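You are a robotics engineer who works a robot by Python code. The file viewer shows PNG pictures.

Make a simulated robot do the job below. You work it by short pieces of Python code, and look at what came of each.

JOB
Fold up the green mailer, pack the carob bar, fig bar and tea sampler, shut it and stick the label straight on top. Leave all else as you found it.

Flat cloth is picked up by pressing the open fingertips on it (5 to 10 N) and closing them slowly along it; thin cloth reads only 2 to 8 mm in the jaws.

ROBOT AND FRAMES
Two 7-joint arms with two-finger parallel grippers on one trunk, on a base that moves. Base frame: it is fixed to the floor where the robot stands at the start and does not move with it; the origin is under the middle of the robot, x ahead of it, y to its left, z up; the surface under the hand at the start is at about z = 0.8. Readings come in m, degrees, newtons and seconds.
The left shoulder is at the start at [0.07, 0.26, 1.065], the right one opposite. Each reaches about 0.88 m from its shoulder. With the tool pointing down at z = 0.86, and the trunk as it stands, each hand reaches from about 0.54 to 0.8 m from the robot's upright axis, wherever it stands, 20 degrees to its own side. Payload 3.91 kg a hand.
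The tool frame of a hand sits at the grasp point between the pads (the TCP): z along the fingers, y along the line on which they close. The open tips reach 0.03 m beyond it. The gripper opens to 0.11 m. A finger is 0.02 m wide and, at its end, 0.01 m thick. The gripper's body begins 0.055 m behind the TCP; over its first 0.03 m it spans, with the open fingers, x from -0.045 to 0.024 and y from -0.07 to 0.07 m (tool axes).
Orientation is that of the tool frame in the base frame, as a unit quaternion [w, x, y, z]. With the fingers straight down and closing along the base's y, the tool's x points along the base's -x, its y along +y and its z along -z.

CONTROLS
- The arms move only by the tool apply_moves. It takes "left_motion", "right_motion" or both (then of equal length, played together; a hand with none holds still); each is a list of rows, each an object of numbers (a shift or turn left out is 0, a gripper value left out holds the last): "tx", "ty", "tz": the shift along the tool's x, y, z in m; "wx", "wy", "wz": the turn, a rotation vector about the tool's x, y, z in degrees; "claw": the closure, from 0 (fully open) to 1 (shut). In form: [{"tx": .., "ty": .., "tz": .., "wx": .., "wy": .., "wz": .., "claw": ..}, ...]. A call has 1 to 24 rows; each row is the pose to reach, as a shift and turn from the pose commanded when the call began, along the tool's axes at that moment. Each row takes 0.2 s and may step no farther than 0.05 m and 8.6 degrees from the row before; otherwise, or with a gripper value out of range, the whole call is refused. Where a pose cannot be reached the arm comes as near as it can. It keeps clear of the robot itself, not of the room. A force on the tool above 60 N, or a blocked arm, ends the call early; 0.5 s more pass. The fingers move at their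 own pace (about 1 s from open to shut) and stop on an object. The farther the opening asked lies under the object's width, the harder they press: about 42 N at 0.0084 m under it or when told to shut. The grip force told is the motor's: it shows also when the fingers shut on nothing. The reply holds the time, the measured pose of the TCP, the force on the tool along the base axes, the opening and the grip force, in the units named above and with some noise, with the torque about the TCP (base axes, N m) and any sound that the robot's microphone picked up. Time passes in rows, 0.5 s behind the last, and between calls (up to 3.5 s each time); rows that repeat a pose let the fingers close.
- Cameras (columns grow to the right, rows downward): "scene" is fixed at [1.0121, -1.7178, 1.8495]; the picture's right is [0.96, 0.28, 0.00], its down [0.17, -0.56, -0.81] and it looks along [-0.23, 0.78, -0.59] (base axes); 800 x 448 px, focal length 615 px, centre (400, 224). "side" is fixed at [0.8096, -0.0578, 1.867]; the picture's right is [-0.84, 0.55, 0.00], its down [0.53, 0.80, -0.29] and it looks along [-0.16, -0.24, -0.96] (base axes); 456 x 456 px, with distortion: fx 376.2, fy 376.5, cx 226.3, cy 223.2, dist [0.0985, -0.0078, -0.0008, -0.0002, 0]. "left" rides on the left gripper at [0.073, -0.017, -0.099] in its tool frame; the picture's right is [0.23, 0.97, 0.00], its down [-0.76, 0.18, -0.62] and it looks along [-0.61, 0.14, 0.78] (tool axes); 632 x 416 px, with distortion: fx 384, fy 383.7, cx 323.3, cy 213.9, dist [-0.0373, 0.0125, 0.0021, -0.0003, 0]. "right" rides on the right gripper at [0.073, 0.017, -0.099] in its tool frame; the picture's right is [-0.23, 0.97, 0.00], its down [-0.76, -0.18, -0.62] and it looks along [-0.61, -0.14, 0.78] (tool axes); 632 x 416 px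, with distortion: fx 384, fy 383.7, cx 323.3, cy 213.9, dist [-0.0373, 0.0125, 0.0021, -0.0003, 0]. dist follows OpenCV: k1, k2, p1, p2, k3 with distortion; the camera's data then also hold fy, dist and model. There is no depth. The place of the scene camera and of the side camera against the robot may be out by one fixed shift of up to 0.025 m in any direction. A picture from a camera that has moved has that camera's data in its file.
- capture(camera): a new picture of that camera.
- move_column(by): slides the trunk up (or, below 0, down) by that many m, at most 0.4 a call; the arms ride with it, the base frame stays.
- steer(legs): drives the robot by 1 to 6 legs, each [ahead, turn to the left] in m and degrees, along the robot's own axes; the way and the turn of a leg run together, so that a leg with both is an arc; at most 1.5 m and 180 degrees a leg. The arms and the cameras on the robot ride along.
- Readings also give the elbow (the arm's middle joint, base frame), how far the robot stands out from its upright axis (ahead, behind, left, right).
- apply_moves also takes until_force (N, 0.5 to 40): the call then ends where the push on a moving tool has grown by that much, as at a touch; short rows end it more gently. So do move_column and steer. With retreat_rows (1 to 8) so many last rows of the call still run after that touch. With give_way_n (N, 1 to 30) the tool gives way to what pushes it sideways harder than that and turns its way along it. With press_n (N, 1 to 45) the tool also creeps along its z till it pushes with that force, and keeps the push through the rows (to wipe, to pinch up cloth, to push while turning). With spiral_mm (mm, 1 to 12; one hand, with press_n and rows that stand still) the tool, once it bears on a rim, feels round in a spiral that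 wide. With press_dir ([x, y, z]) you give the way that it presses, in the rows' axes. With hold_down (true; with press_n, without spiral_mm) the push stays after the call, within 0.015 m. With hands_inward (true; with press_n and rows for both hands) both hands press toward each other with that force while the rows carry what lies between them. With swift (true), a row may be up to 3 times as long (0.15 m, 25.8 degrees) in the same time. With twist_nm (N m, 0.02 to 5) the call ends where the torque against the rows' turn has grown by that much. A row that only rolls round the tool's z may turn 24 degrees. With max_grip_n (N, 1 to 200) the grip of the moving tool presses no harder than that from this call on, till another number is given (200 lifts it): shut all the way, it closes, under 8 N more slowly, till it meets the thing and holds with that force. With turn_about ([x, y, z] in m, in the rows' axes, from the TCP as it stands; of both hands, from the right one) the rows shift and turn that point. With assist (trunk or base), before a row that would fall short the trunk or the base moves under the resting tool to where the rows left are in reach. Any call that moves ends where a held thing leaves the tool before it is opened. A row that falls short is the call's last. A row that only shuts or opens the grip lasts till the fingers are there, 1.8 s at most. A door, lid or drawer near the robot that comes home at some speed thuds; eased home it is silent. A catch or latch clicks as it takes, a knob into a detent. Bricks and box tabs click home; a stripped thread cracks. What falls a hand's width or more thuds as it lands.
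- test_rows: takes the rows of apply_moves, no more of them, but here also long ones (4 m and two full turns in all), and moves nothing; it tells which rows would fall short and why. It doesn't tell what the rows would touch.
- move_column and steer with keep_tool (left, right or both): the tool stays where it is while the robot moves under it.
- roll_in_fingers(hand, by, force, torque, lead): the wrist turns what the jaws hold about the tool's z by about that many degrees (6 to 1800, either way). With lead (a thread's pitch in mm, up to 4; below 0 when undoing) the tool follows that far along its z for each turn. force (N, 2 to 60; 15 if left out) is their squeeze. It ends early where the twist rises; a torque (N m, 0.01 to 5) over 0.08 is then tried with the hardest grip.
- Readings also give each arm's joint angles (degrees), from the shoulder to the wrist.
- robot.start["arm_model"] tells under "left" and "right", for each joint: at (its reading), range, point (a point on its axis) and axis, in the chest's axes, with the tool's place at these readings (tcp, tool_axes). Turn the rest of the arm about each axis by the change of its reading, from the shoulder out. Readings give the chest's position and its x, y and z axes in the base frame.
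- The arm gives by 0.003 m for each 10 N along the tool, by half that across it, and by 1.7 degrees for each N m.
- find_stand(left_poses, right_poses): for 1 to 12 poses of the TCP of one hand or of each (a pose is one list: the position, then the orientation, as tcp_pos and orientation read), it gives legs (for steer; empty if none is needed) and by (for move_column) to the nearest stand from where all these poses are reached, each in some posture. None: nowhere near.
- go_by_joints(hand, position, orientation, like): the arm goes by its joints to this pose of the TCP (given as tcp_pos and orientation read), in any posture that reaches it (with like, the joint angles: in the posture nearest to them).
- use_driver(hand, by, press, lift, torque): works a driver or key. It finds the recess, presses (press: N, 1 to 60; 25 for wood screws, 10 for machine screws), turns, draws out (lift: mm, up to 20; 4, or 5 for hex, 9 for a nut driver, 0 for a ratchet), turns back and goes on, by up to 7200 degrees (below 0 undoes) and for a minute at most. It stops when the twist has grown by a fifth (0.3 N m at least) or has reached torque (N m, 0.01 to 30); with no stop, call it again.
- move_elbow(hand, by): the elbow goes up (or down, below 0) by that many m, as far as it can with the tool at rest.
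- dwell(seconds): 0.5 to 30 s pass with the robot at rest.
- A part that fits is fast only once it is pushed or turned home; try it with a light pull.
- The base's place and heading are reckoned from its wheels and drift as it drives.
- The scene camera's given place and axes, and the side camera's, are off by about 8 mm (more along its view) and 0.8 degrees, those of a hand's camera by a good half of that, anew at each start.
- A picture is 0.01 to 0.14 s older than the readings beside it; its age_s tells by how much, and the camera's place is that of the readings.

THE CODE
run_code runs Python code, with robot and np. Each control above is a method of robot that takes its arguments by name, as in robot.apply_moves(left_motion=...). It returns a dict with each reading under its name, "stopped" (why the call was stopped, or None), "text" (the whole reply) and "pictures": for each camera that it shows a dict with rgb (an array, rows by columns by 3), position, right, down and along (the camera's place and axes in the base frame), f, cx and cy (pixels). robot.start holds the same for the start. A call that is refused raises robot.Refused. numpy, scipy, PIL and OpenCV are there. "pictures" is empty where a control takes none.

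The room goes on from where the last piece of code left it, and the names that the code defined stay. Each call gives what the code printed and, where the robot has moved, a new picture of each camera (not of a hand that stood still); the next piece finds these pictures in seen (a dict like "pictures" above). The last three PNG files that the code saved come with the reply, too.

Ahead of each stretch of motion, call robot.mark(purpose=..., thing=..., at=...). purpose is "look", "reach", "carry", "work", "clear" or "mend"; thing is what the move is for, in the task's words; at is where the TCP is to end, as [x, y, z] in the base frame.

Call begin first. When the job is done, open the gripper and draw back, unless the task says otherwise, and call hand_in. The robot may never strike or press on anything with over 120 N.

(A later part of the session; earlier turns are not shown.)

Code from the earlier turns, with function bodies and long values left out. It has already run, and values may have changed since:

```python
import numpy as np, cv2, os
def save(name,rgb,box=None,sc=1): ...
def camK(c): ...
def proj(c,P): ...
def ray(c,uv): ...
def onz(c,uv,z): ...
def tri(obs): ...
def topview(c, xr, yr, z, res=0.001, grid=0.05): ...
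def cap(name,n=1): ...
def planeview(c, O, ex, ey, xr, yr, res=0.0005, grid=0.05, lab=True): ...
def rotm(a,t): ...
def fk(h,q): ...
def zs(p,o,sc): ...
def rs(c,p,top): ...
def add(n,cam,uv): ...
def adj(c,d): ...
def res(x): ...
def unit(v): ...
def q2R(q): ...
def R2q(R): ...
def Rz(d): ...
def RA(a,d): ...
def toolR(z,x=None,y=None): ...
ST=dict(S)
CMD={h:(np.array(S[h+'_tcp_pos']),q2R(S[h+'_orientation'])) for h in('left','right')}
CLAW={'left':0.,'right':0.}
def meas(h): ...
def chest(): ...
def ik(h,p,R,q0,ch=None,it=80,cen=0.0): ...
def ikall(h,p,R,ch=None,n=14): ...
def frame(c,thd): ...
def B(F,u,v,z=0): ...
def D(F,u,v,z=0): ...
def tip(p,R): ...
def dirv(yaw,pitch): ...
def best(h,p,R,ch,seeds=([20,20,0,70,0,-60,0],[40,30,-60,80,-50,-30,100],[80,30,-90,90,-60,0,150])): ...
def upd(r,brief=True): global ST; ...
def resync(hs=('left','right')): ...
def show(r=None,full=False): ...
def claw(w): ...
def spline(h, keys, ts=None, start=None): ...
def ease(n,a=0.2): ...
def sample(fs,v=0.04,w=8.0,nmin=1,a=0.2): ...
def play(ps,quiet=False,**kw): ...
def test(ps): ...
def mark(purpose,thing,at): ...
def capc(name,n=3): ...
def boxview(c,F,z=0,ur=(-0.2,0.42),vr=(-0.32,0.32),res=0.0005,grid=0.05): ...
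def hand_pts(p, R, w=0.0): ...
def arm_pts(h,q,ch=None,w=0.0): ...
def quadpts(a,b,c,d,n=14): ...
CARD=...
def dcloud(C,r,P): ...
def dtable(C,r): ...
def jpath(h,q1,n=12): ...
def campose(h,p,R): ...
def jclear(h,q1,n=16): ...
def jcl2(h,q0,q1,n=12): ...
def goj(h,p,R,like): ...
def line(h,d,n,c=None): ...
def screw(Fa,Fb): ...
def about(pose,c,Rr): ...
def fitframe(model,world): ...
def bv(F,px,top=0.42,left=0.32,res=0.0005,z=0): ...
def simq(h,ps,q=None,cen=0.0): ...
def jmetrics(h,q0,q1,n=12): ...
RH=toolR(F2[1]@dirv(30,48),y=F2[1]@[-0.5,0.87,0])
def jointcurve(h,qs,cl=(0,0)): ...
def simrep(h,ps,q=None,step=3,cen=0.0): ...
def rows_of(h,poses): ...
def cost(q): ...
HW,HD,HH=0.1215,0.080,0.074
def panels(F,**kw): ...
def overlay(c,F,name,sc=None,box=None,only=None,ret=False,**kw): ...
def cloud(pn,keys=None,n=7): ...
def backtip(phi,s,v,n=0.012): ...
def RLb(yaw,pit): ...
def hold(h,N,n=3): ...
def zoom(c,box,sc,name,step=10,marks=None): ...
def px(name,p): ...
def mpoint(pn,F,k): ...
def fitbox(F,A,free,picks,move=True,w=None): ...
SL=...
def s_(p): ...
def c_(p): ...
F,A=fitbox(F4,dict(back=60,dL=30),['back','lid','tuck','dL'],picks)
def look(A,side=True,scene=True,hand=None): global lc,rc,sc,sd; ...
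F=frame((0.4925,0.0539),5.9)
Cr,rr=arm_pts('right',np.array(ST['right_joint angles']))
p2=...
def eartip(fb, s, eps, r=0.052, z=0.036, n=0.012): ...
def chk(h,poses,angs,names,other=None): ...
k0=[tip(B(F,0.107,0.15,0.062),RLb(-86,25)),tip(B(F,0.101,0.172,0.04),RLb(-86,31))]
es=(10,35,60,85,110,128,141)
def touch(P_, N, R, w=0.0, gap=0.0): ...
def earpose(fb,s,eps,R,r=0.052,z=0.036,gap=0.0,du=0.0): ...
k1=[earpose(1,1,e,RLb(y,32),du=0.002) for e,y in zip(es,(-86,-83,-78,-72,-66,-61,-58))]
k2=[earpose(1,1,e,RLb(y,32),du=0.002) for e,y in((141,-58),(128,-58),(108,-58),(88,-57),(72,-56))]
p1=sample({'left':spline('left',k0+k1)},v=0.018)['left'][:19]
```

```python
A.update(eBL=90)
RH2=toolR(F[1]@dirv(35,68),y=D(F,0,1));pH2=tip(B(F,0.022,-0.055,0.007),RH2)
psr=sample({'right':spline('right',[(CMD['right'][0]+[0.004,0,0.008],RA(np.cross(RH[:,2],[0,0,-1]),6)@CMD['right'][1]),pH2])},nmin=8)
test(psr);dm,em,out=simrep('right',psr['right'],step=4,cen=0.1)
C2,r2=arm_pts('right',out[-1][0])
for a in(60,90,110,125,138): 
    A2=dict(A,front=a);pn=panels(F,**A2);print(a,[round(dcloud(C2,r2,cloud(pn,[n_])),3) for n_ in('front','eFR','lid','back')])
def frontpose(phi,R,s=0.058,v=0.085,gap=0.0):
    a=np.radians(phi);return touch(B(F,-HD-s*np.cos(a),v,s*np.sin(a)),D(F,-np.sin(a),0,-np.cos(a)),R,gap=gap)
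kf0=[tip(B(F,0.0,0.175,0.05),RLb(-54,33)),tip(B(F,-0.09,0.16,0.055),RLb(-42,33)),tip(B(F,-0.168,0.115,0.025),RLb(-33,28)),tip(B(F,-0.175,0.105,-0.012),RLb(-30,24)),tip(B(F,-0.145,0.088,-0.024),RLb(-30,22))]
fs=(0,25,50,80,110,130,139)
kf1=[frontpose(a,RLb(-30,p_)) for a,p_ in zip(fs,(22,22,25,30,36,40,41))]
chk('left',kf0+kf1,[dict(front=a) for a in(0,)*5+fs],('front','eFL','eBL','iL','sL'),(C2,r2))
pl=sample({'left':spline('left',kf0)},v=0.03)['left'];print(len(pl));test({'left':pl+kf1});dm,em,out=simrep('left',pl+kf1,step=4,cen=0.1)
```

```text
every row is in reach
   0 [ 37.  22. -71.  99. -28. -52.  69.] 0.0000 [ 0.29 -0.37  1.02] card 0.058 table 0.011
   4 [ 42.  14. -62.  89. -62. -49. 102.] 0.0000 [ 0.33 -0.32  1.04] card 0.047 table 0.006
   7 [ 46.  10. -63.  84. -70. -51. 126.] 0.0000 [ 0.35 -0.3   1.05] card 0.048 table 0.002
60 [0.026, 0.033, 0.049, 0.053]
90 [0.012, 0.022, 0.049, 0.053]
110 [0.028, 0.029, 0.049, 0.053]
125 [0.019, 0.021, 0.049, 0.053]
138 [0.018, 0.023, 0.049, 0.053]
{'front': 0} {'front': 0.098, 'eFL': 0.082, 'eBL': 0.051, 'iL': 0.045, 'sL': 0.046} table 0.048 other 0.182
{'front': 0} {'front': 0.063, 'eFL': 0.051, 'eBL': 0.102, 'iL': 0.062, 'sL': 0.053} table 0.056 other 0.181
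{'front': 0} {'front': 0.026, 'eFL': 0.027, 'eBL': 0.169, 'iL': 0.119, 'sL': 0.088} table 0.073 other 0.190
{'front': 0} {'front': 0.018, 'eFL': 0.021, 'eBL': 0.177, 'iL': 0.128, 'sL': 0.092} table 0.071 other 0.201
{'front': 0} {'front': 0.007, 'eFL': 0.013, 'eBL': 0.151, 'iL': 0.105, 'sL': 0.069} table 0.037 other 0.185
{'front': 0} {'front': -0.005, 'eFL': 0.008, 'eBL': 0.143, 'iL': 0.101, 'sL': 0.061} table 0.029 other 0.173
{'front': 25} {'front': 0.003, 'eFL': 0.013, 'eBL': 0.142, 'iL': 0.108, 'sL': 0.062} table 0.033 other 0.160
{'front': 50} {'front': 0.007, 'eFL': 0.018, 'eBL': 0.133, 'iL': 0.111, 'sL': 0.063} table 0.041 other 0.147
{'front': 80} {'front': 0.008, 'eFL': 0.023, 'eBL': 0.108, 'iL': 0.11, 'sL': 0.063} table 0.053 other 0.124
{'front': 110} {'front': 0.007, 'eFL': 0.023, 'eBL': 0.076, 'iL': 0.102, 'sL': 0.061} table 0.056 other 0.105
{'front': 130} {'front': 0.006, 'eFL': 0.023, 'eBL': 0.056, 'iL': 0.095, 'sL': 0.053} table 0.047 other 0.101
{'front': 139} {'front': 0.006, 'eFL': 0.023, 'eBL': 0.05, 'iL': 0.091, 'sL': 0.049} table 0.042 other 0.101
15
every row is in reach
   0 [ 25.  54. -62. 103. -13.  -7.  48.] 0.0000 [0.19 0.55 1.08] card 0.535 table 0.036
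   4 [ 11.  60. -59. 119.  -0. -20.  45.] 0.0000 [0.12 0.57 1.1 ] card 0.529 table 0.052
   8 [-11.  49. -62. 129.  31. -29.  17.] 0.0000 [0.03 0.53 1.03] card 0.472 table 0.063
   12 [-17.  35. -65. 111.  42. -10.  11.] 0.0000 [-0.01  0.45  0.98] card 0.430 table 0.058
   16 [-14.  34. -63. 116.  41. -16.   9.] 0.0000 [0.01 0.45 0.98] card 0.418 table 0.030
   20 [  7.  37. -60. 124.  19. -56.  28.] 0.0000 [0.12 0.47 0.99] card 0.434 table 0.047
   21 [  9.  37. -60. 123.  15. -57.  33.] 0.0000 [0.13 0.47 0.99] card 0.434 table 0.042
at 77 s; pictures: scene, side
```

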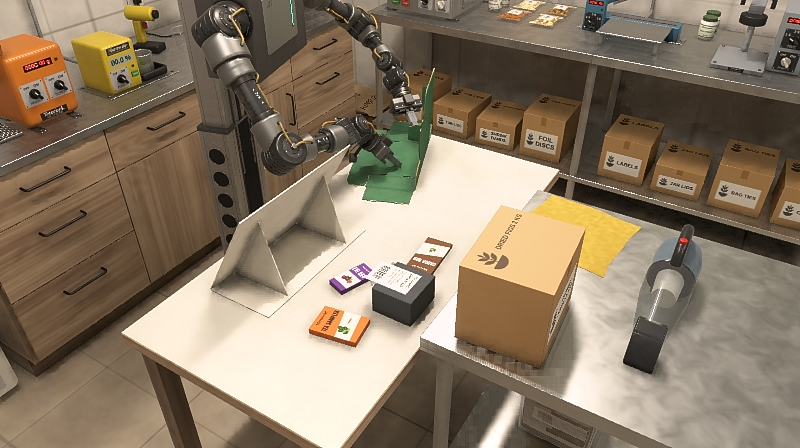

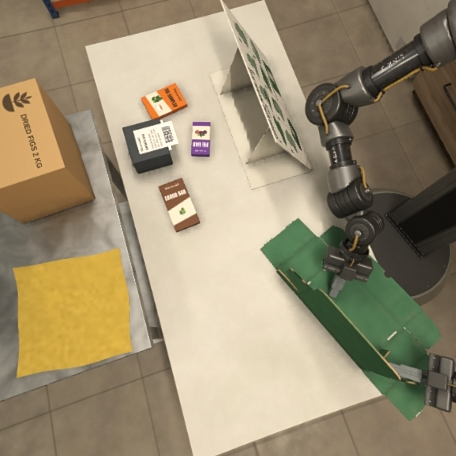

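```python
def family(h,pose,q,n=14,st=0.25):
    out=[]
    q,e,m,_=ik(h,pose[0],pose[1],q)
    for sg in(1,-1):
        qq=q.copy();prev=None
        for i in range(n):
            pp,RR,pts,axs=fk(h,qq);J=np.r_[np.cross(axs,pp-pts).T,axs.T];nv=np.linalg.svd(J)[2][-1]
            if prev is None: nv=nv*sg*np.sign(nv[0])
            elif nv@prev<0: nv=-nv
            prev=nv;q2,e,m,pts=ik(h,pose[0],pose[1],qq+np.degrees(st*nv))
            if e>1e-3 or m<1: break
            qq=q2;out.append((sg*(i+1),qq.copy(),pts[3],dcloud(*arm_pts(h,qq),CARD)))
    return sorted(out,key=lambda a:a[0])
for o in family('right',pH2,[46,10,-63,84,-70,-51,126])[::2]: print(o[1].round(0),o[2].round(2),round(o[3],3))
```

```text
[ 12. -13. -24.  91.  16. -87.   2.] [ 0.18 -0.16  0.95] 0.189
[ 13. -12. -20.  91.  -6. -87.  20.] [ 0.18 -0.17  0.95] 0.183
[ 14. -12. -16.  90. -28. -86.  38.] [ 0.19 -0.18  0.95] 0.174
[ 17. -11. -14.  88. -49. -85.  57.] [ 0.2  -0.18  0.96] 0.16
[ 21.  -8. -16.  85. -67. -82.  78.] [ 0.23 -0.2   0.96] 0.136
[ 28.  -2. -27.  82. -76. -74.  98.] [ 0.27 -0.23  0.98] 0.102
[ 36.   5. -44.  82. -76. -62. 114.] [ 0.31 -0.27  1.01] 0.068
[ 51.  11. -73.  85. -66. -46. 132.] [ 0.37 -0.31  1.07] 0.045
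[ 63.  12. -92.  86. -57. -36. 143.] [ 0.4  -0.31  1.13] 0.047
[  74.    8. -112.   88.  -46.  -28.  154.] [ 0.43 -0.29  1.19] 0.073
[  84.    2. -130.   90.  -34.  -22.  166.] [ 0.44 -0.25  1.24] 0.131
at 77 s; pictures: none, as the robot has not moved
```

```python
def cmd_from_force(h):
    p,R=meas(h);f=R.T@np.array(ST[h+'_contact_force']);CMD[h]=(p-R@(f*np.array([0.00015,0.00015,0.0003])),R)
cmd_from_force('right');p,R=meas('right')
fr=spline('right',[(p+[0.002,0,0.008],RA(np.cross(R[:,2],[0,0,-1]),4)@R),(pH2[0]+[0,0,0.006],RH2),(pH2[0]+[0,0,0.001],RH2)],ts=[0.2,0.8,1])
ps=sample({'left':spline('left',kf0),'right':fr},v=0.03);r=test(ps)
mark('reach','green mailer',ps['left'][-1][0]);r=play(ps)
mark('work','green mailer',CMD['right'][0]);r=hold('right',24,4)
look(A,hand='left')
```

```text
every row is in reach
t 81.5 stopped: None
left joints allow a turn about the tool's z of: [190.0, -170.0] | right joints allow a turn about the tool's z of: [100.0, -350.0]
left tip [0.3407 0.1283 0.7798] err [1.5 1.7 0.8] 0.2 F [0.2, -0.2, 0.5] T [0.01, 0.03, 0.01] open 0.0 32.1 q [-13, 33, -65, 108, 41, -10, 13] elb [0.0118, 0.4446, 0.9734]
right tip [0.519  0.0018 0.806 ] err [-0.6  0.7 -4.8] 1.3 F [-0.5, 0.0, 4.9] T [-0.05, 0.0, 0.0] open 0.0002 32.8 q [40, 6, -50, 82, -75, -58, 119] elb [0.3251, -0.2764, 1.0236]
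t 82.4 stopped: None
right joints allow a turn about the tool's z of: [100.0, -340.0]
left tip [0.3398 0.1273 0.7795] err [0.6 0.8 0.4] 0.3 F [-0.8, -1.0, 0.0] T [-0.05, -0.01, 0.04] open 0.0 32.6 q [-13, 33, -65, 108, 41, -10, 13] elb [0.0118, 0.4446, 0.9734]
right tip [0.52   0.001  0.8063] err [0. 0. 0.] 0.0 F [-1.7, -3.1, 24.2] T [-0.07, 0.07, 0.05] open 0.0002 32.0 q [39, 6, -50, 81, -74, -58, 117] elb [0.3257, -0.2809, 1.0194]
at 82 s; pictures: scene, right, left, side, a.png, b.png, c.png
```

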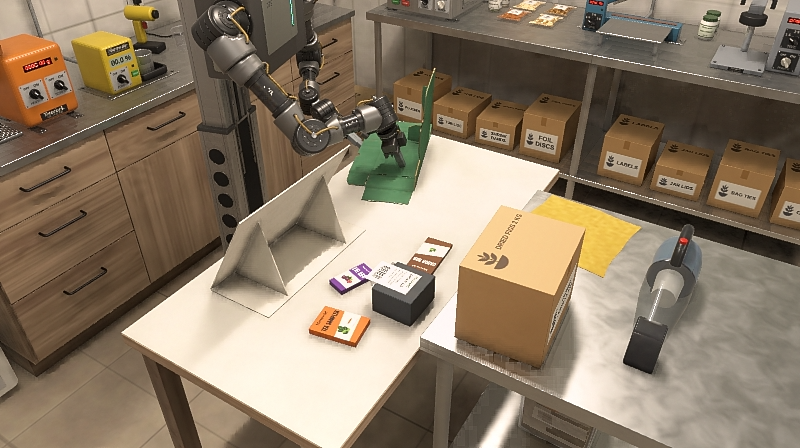

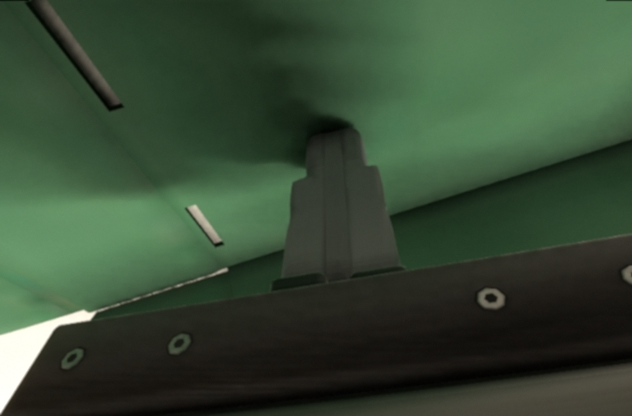

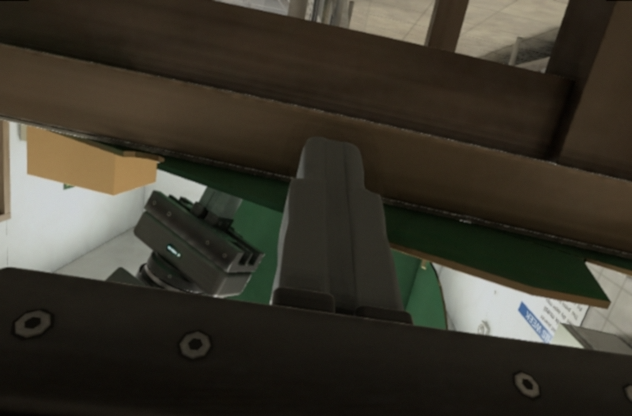

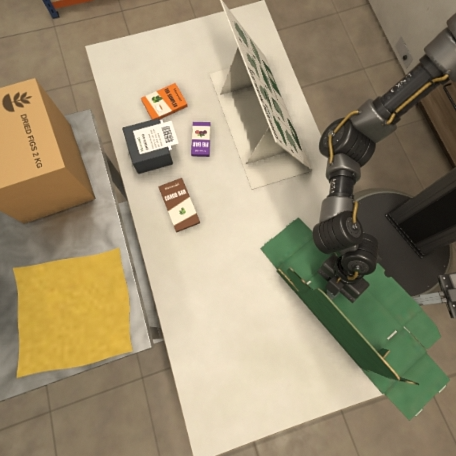

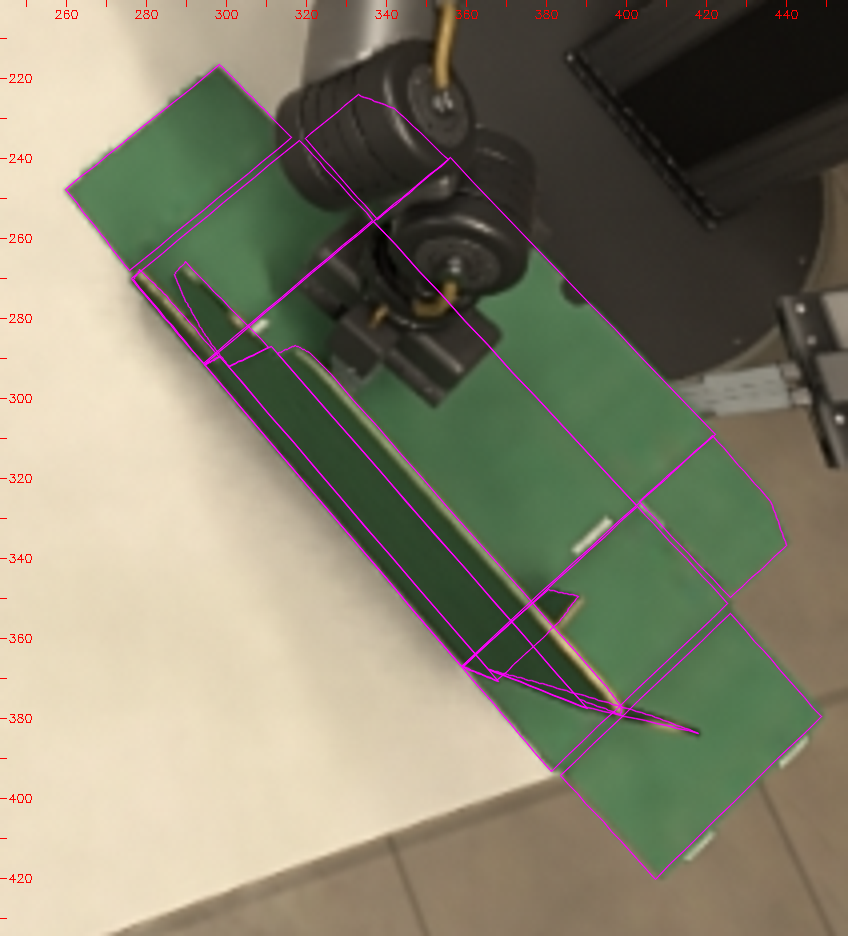

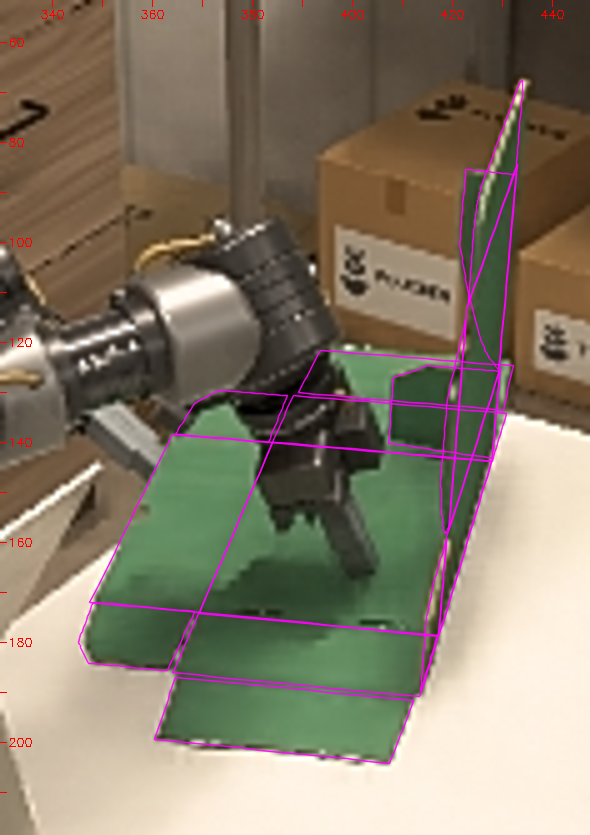

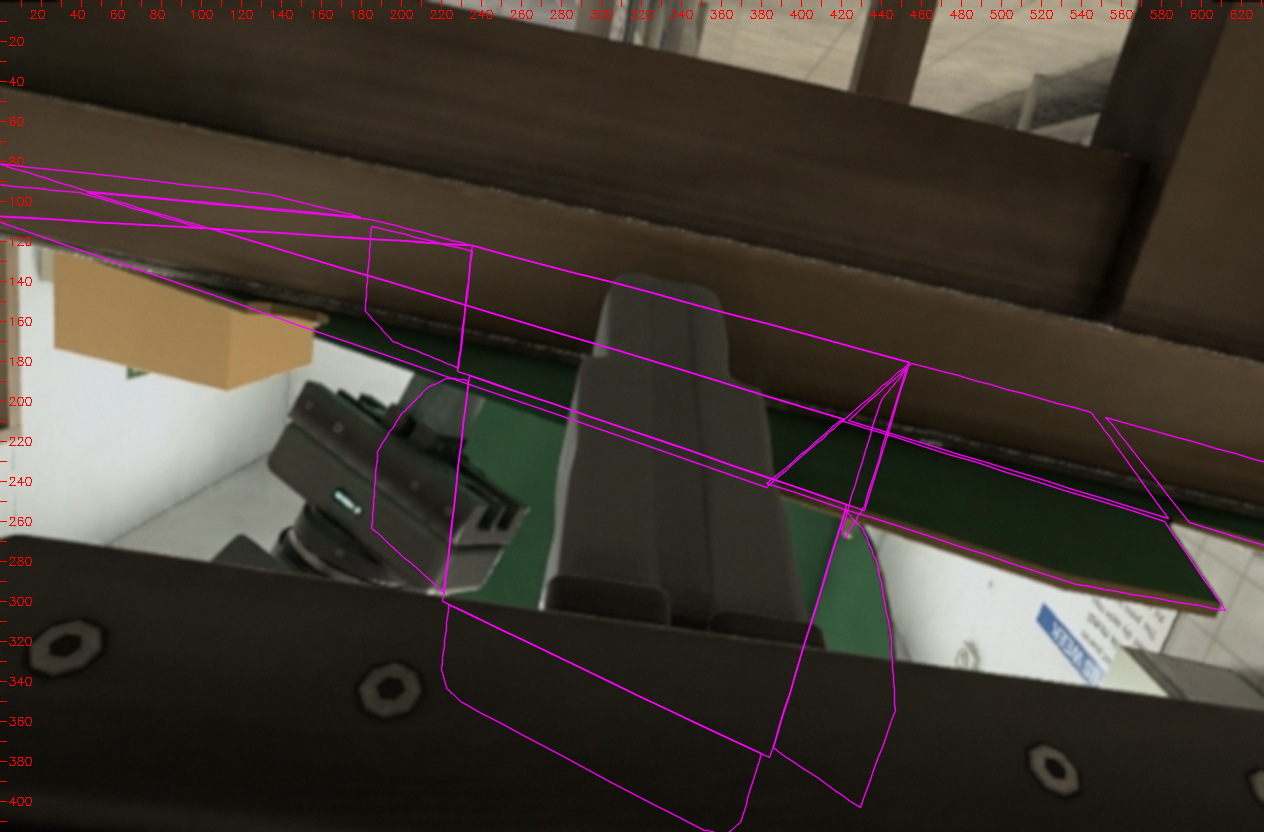

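```python
fs=(5,25,50,80,110,128,137)
kf1=[frontpose(a,RLb(-30,p_)) for a,p_ in zip(fs,(21,22,25,30,36,40,41))]
p1=sample({'left':spline('left',kf1)},v=0.016)['left']
k2=[frontpose(a,RLb(-30,p_),v=v) for a,p_,v in((137,41,0.085),(128,40,0.085),(112,38,0.085),(96,36,0.085),(82,35,0.087),(72,34,0.092))]
print(len(p1));mark('work','green mailer',p1[-1][0]);r=play({'left':p1+k2})
A.update(front=90);look(A,hand='left')
```

```text
14
t 87.6 stopped: None
left joints allow a turn about the tool's z of: [180.0, -160.0]
left tip [0.375  0.1358 0.8554] err [1.1 1.6 0.9] 0.4 F [-0.4, 0.0, -1.0] T [-0.01, 0.01, 0.0] open 0.0 32.2 q [-6, 36, -62, 129, 40, -44, 6] elb [0.046, 0.4581, 0.9789]
right tip [0.5212 0.0025 0.8069] err [1.3 1.5 0.6] 0.4 F [-0.7, -1.4, 25.4] T [0.0, 0.0, -0.04] open 0.0002 32.4 q [39, 6, -50, 81, -74, -58, 117] elb [0.3223, -0.2782, 1.0179]
at 88 s; pictures: scene, left, side, a.png, b.png, c.png
```

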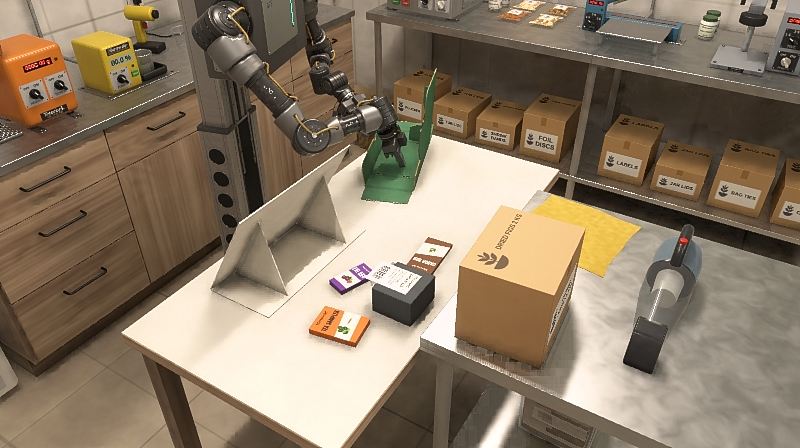

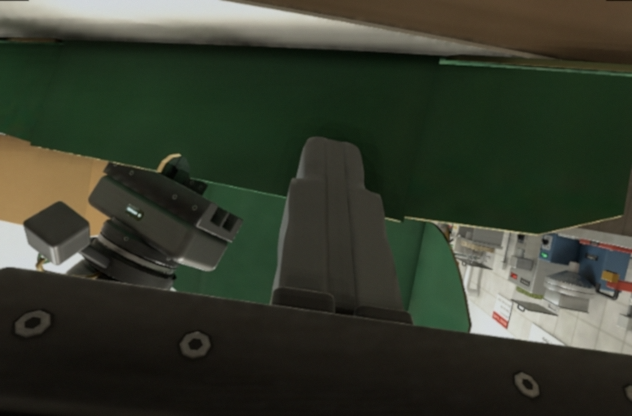

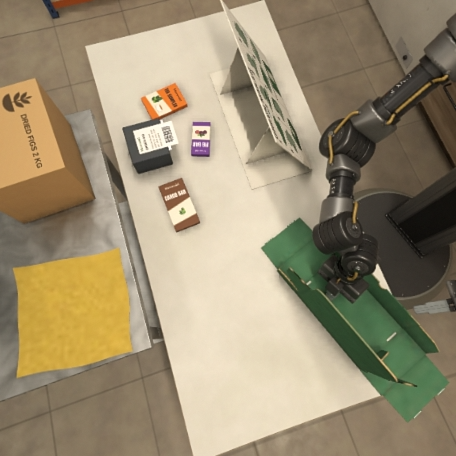

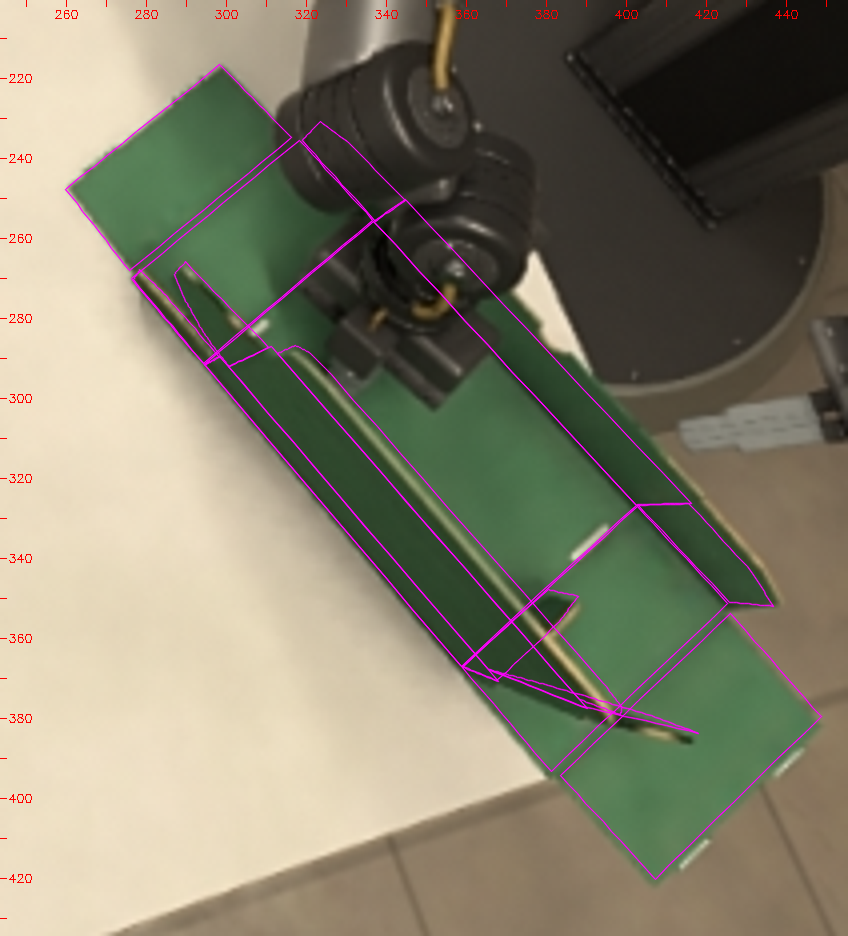

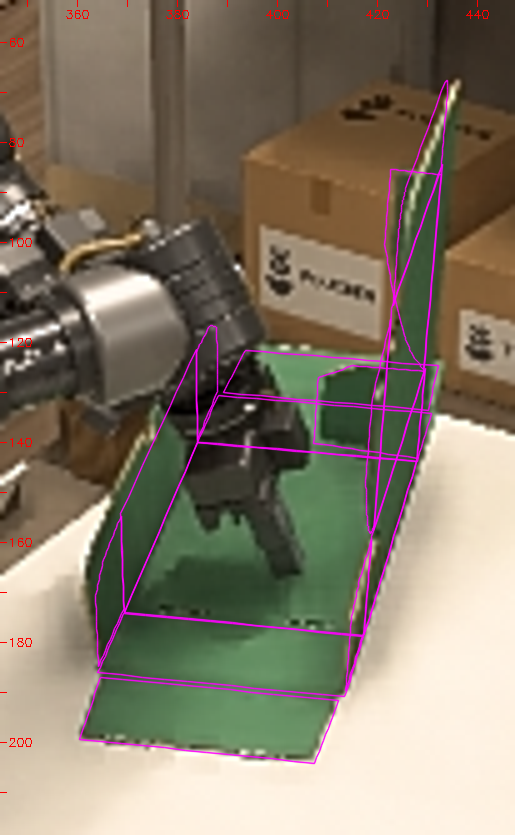

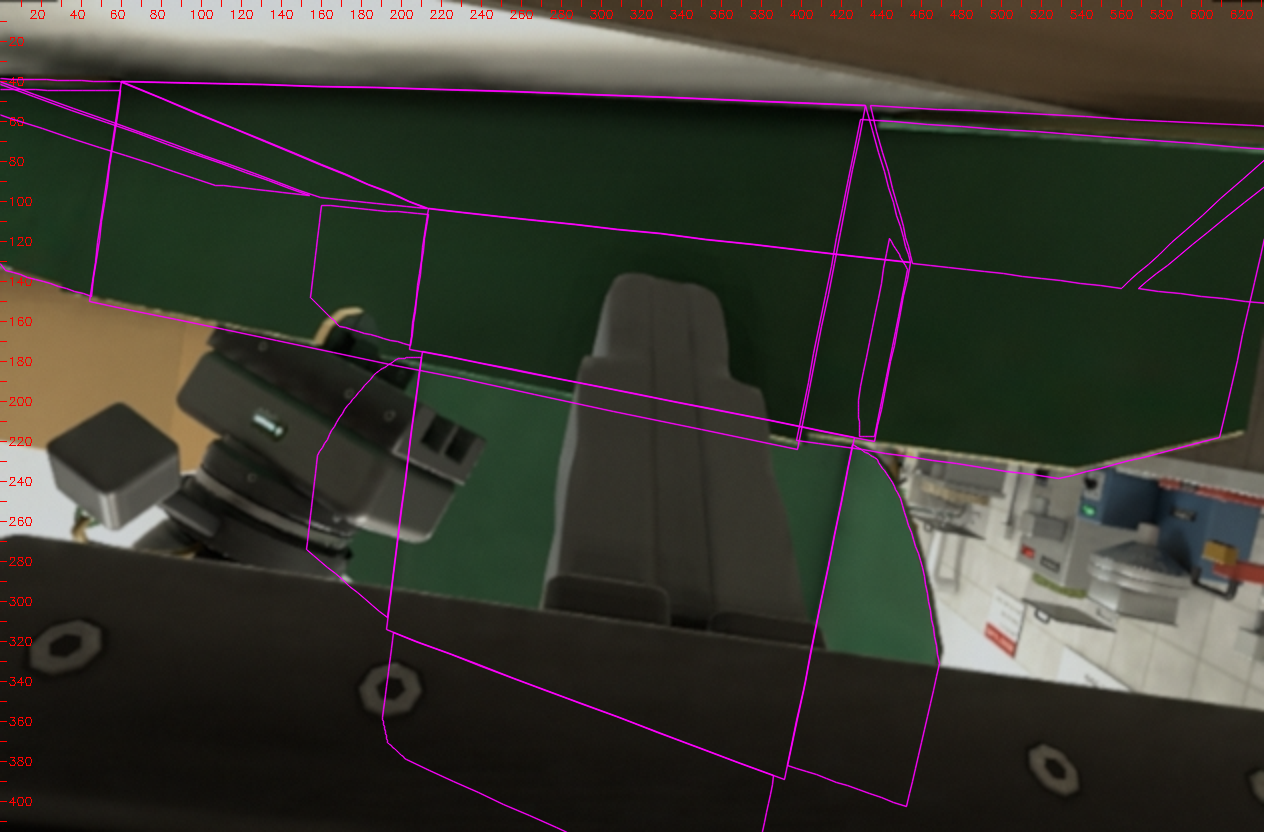

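```python
picks=[(SL['LF'],px('a.png',(588,543))),(('iL',1),px('a.png',(821,720))),(('iL',2),px('a.png',(652,882))),(('iR',1),px('a.png',(220,67))),(('iR',2),px('a.png',(67,191))),
(('eFL',2),px('a.png',(779,602))),(('edge','front',1,2),px('a.png',(600,386))),(('edge','front',1,2),px('a.png',(520,298))),(('edge','tuck',3,4),px('a.png',(330,387))),(('edge','tuck',3,4),px('a.png',(590,685))),(('eBR',2),px('a.png',(140,275))),
(('edge','front',1,2),px('b.png',(130,465))),(('edge','eFR',2,3),px('b.png',(90,560))),(('tuck',4),px('b.png',(456,82)))]
Fn,An=fitbox(F,A,['front','back','lid'],picks)
```

```text
C [0.4943 0.0554 0.803 ] th 5.7 {'front': 81.2, 'back': 86.1, 'lid': 0.3} res [ 0.9 -0.4 -0.4  0.4  0.3  0.4 -0.  -0.1 -0.5 -0.1  0.5 -0.1 -0.2 -0.6 -0.2 -0.1 -0.5 -0.6  0.3  0.1 -0.5 -0.2]
at 88 s; pictures: none, as the robot has not moved
```

```python
F=Fn;A.update(back=86,lid=0,front=88);resync(['left'])
k1=[frontpose(a,RLb(-30,p_)) for a,p_ in((80,35),(94,36),(110,38),(126,40),(139,42),(145,43),(145,43),(135,42),(118,39),(100,36))]
k1+=[frontpose(84,RLb(-31,34),v=0.092,gap=0.002),tip(B(F,-0.103,0.115,0.05),RLb(-32,33)),tip(B(F,-0.104,0.145,0.042),RLb(-34,32)),tip(B(F,-0.099,0.167,0.037),RLb(-36,32))]
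es=(5,30,60,90,115,132,143)
k2=[earpose(-1,1,e,RLb(y,32),du=-0.001) for e,y in zip(es,(-38,-44,-54,-65,-74,-79,-82))]
k3=[earpose(-1,1,e,RLb(y,32),du=-0.001) for e,y in((143,-82),(130,-81),(110,-80),(90,-79),(72,-78))]
Cr,rr=arm_pts('right',np.array(ST['right_joint angles']))
chk('left',k1[-4:]+k2,[dict(eFL=e) for e in(0,)*4+es],('front','eFL','eBL','dL','iL','sL'),(Cr,rr))
p2=sample({'left':spline('left',k2,start=k1[-1]+(1,))},v=0.017)['left'];print(len(k1),len(p2));r=test({'left':k1+p2+k3})
```

```text
{'eFL': 0} {'front': 0.013, 'eFL': 0.022, 'eBL': 0.105, 'dL': 0.168, 'iL': 0.111, 'sL': 0.061} table 0.055 other 0.126
{'eFL': 0} {'front': 0.016, 'eFL': 0.016, 'eBL': 0.106, 'dL': 0.169, 'iL': 0.093, 'sL': 0.052} table 0.050 other 0.147
{'eFL': 0} {'front': 0.031, 'eFL': 0.017, 'eBL': 0.111, 'dL': 0.171, 'iL': 0.066, 'sL': 0.046} table 0.046 other 0.175
{'eFL': 0} {'front': 0.044, 'eFL': 0.012, 'eBL': 0.114, 'dL': 0.17, 'iL': 0.047, 'sL': 0.039} table 0.043 other 0.193
{'eFL': 5} {'front': 0.045, 'eFL': 0.005, 'eBL': 0.106, 'dL': 0.16, 'iL': 0.039, 'sL': 0.033} table 0.038 other 0.194
{'eFL': 30} {'front': 0.042, 'eFL': 0.005, 'eBL': 0.083, 'dL': 0.138, 'iL': 0.039, 'sL': 0.032} table 0.034 other 0.185
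{'eFL': 60} {'front': 0.04, 'eFL': 0.005, 'eBL': 0.054, 'dL': 0.114, 'iL': 0.042, 'sL': 0.032} table 0.034 other 0.166
{'eFL': 90} {'front': 0.037, 'eFL': 0.005, 'eBL': 0.031, 'dL': 0.09, 'iL': 0.021, 'sL': 0.032} table 0.034 other 0.145
{'eFL': 115} {'front': 0.031, 'eFL': 0.004, 'eBL': 0.026, 'dL': 0.064, 'iL': 0.02, 'sL': 0.033} table 0.026 other 0.126
{'eFL': 132} {'front': 0.022, 'eFL': 0.003, 'eBL': 0.032, 'dL': 0.053, 'iL': 0.019, 'sL': 0.037} table 0.022 other 0.115
{'eFL': 143} {'front': 0.016, 'eFL': 0.002, 'eBL': 0.037, 'dL': 0.049, 'iL': 0.019, 'sL': 0.036} table 0.021 other 0.108
14 15
every row is in reach
at 88 s; pictures: scene, side
```

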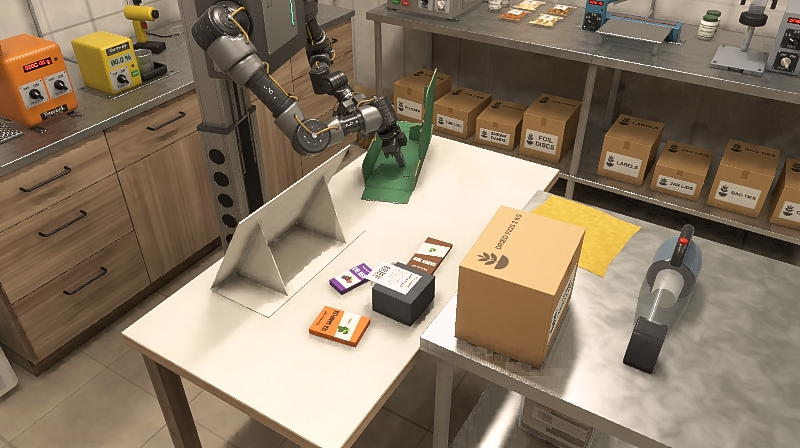

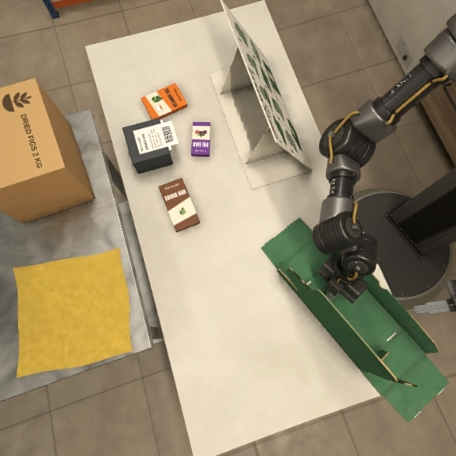

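```python
mark('work','green mailer',k1[5][0]);r=play({'left':k1})
look(A,hand='left')
```

```text
t 90.8 stopped: None
left joints allow a turn about the tool's z of: [200.0, -140.0]
left tip [0.378  0.2104 0.8406] err [-1.2 -1.5  0.7] 0.6 F [0.7, 1.3, 0.6] T [0.01, 0.01, 0.0] open 0.0 32.7 q [-1, 55, -65, 125, 27, -29, 30] elb [0.0779, 0.5547, 1.0597]
right tip [0.5213 0.0026 0.8069] err [1.4 1.6 0.6] 0.4 F [0.8, -0.9, 23.4] T [0.02, 0.01, 0.01] open 0.0002 32.7 q [39, 6, -50, 81, -74, -58, 117] elb [0.3223, -0.2782, 1.0179]
at 91 s; pictures: scene, left, side, a.png, b.png, c.png
```

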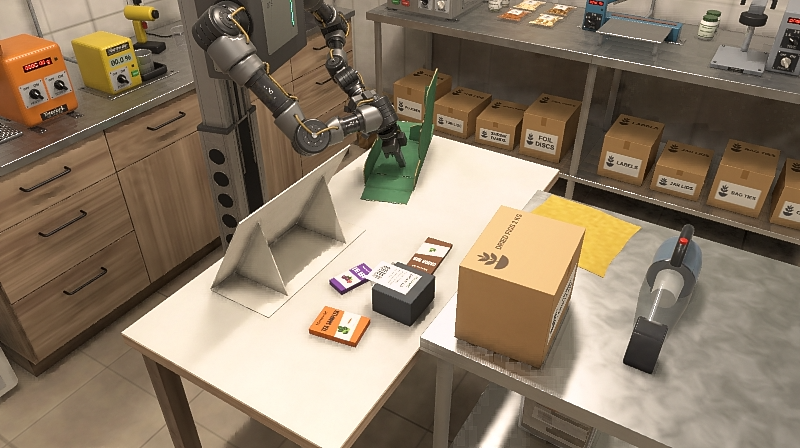

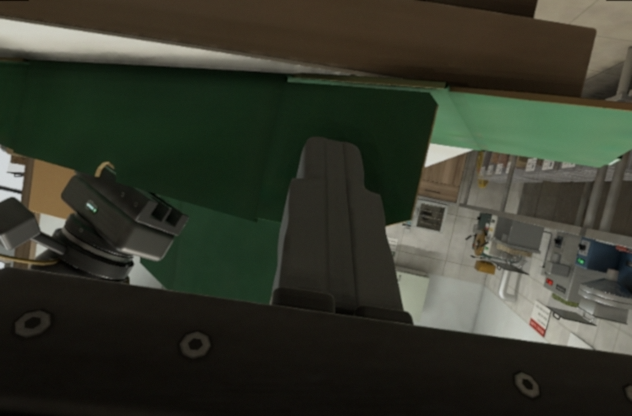

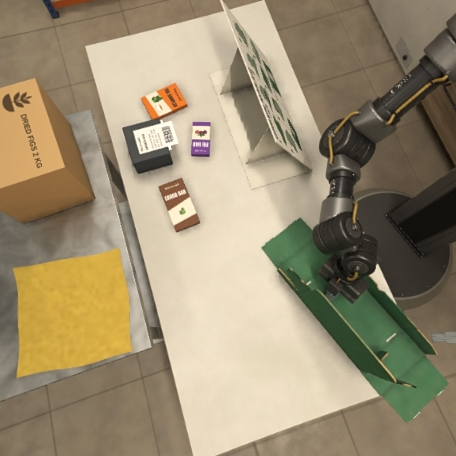

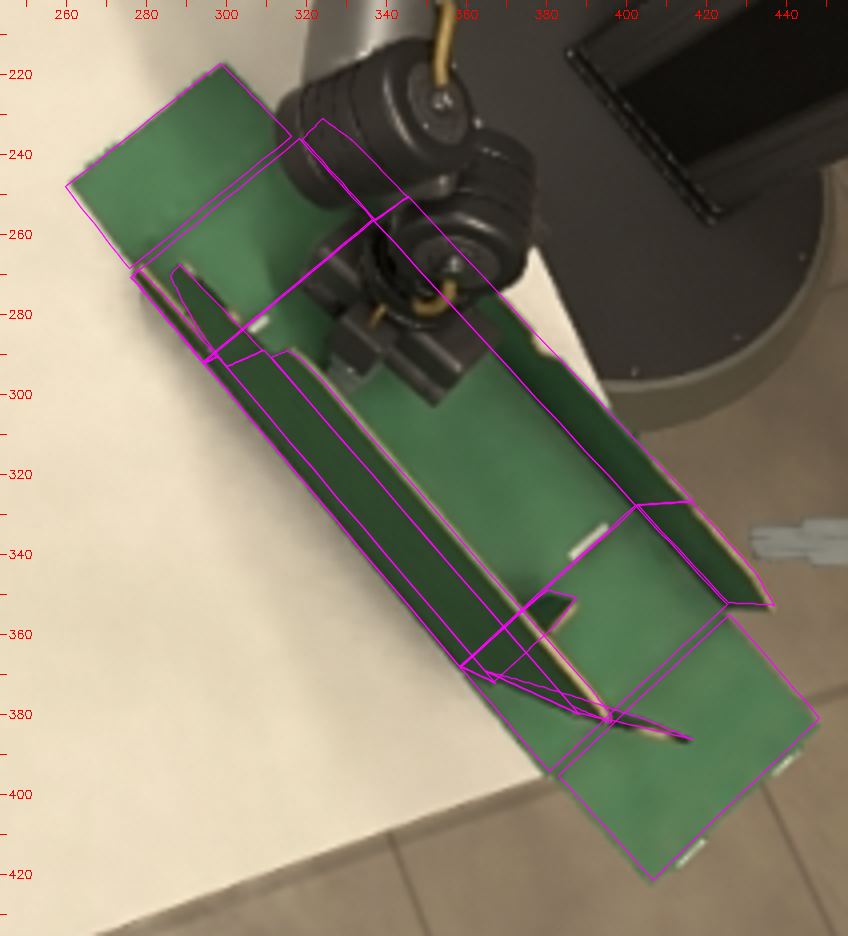

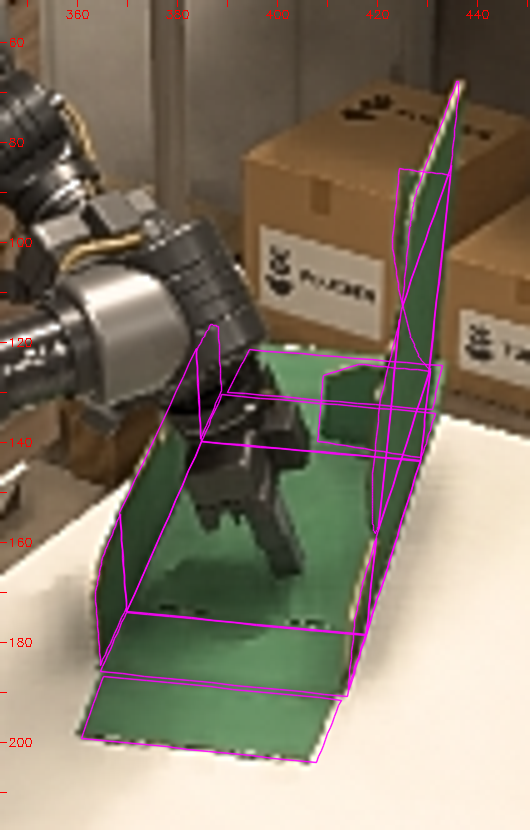

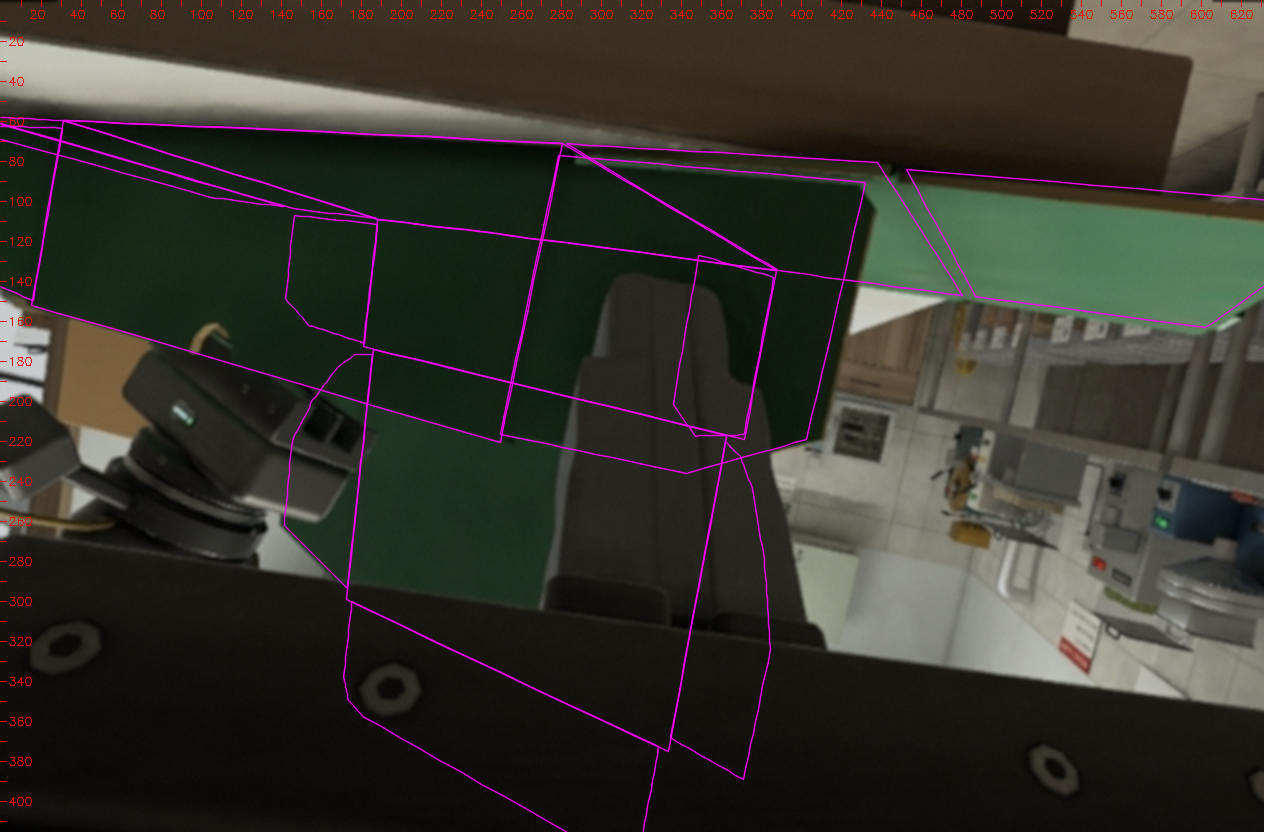

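```python
mark('work','green mailer',p2[-1][0]);r=play({'left':p2+k3})
A.update(eFL=90);look(A,hand='left')
```

```text
t 95.2 stopped: None
left joints allow a turn about the tool's z of: [220.0, -140.0]
left tip [0.4444 0.1948 0.8389] err [-1.9  0.2 -0.2] 0.5 F [0.4, 0.5, 0.8] T [0.0, -0.02, -0.03] open 0.0 32.0 q [32, 56, -69, 101, -23, 11, 39] elb [0.2039, 0.5623, 1.1077]
right tip [0.5214 0.0026 0.8069] err [1.4 1.6 0.6] 0.4 F [0.5, -1.9, 24.5] T [-0.03, 0.03, 0.01] open 0.0002 32.4 q [39, 6, -50, 81, -74, -58, 117] elb [0.324, -0.2785, 1.0209]
at 95 s; pictures: scene, left, side, a.png, b.png, c.png
```

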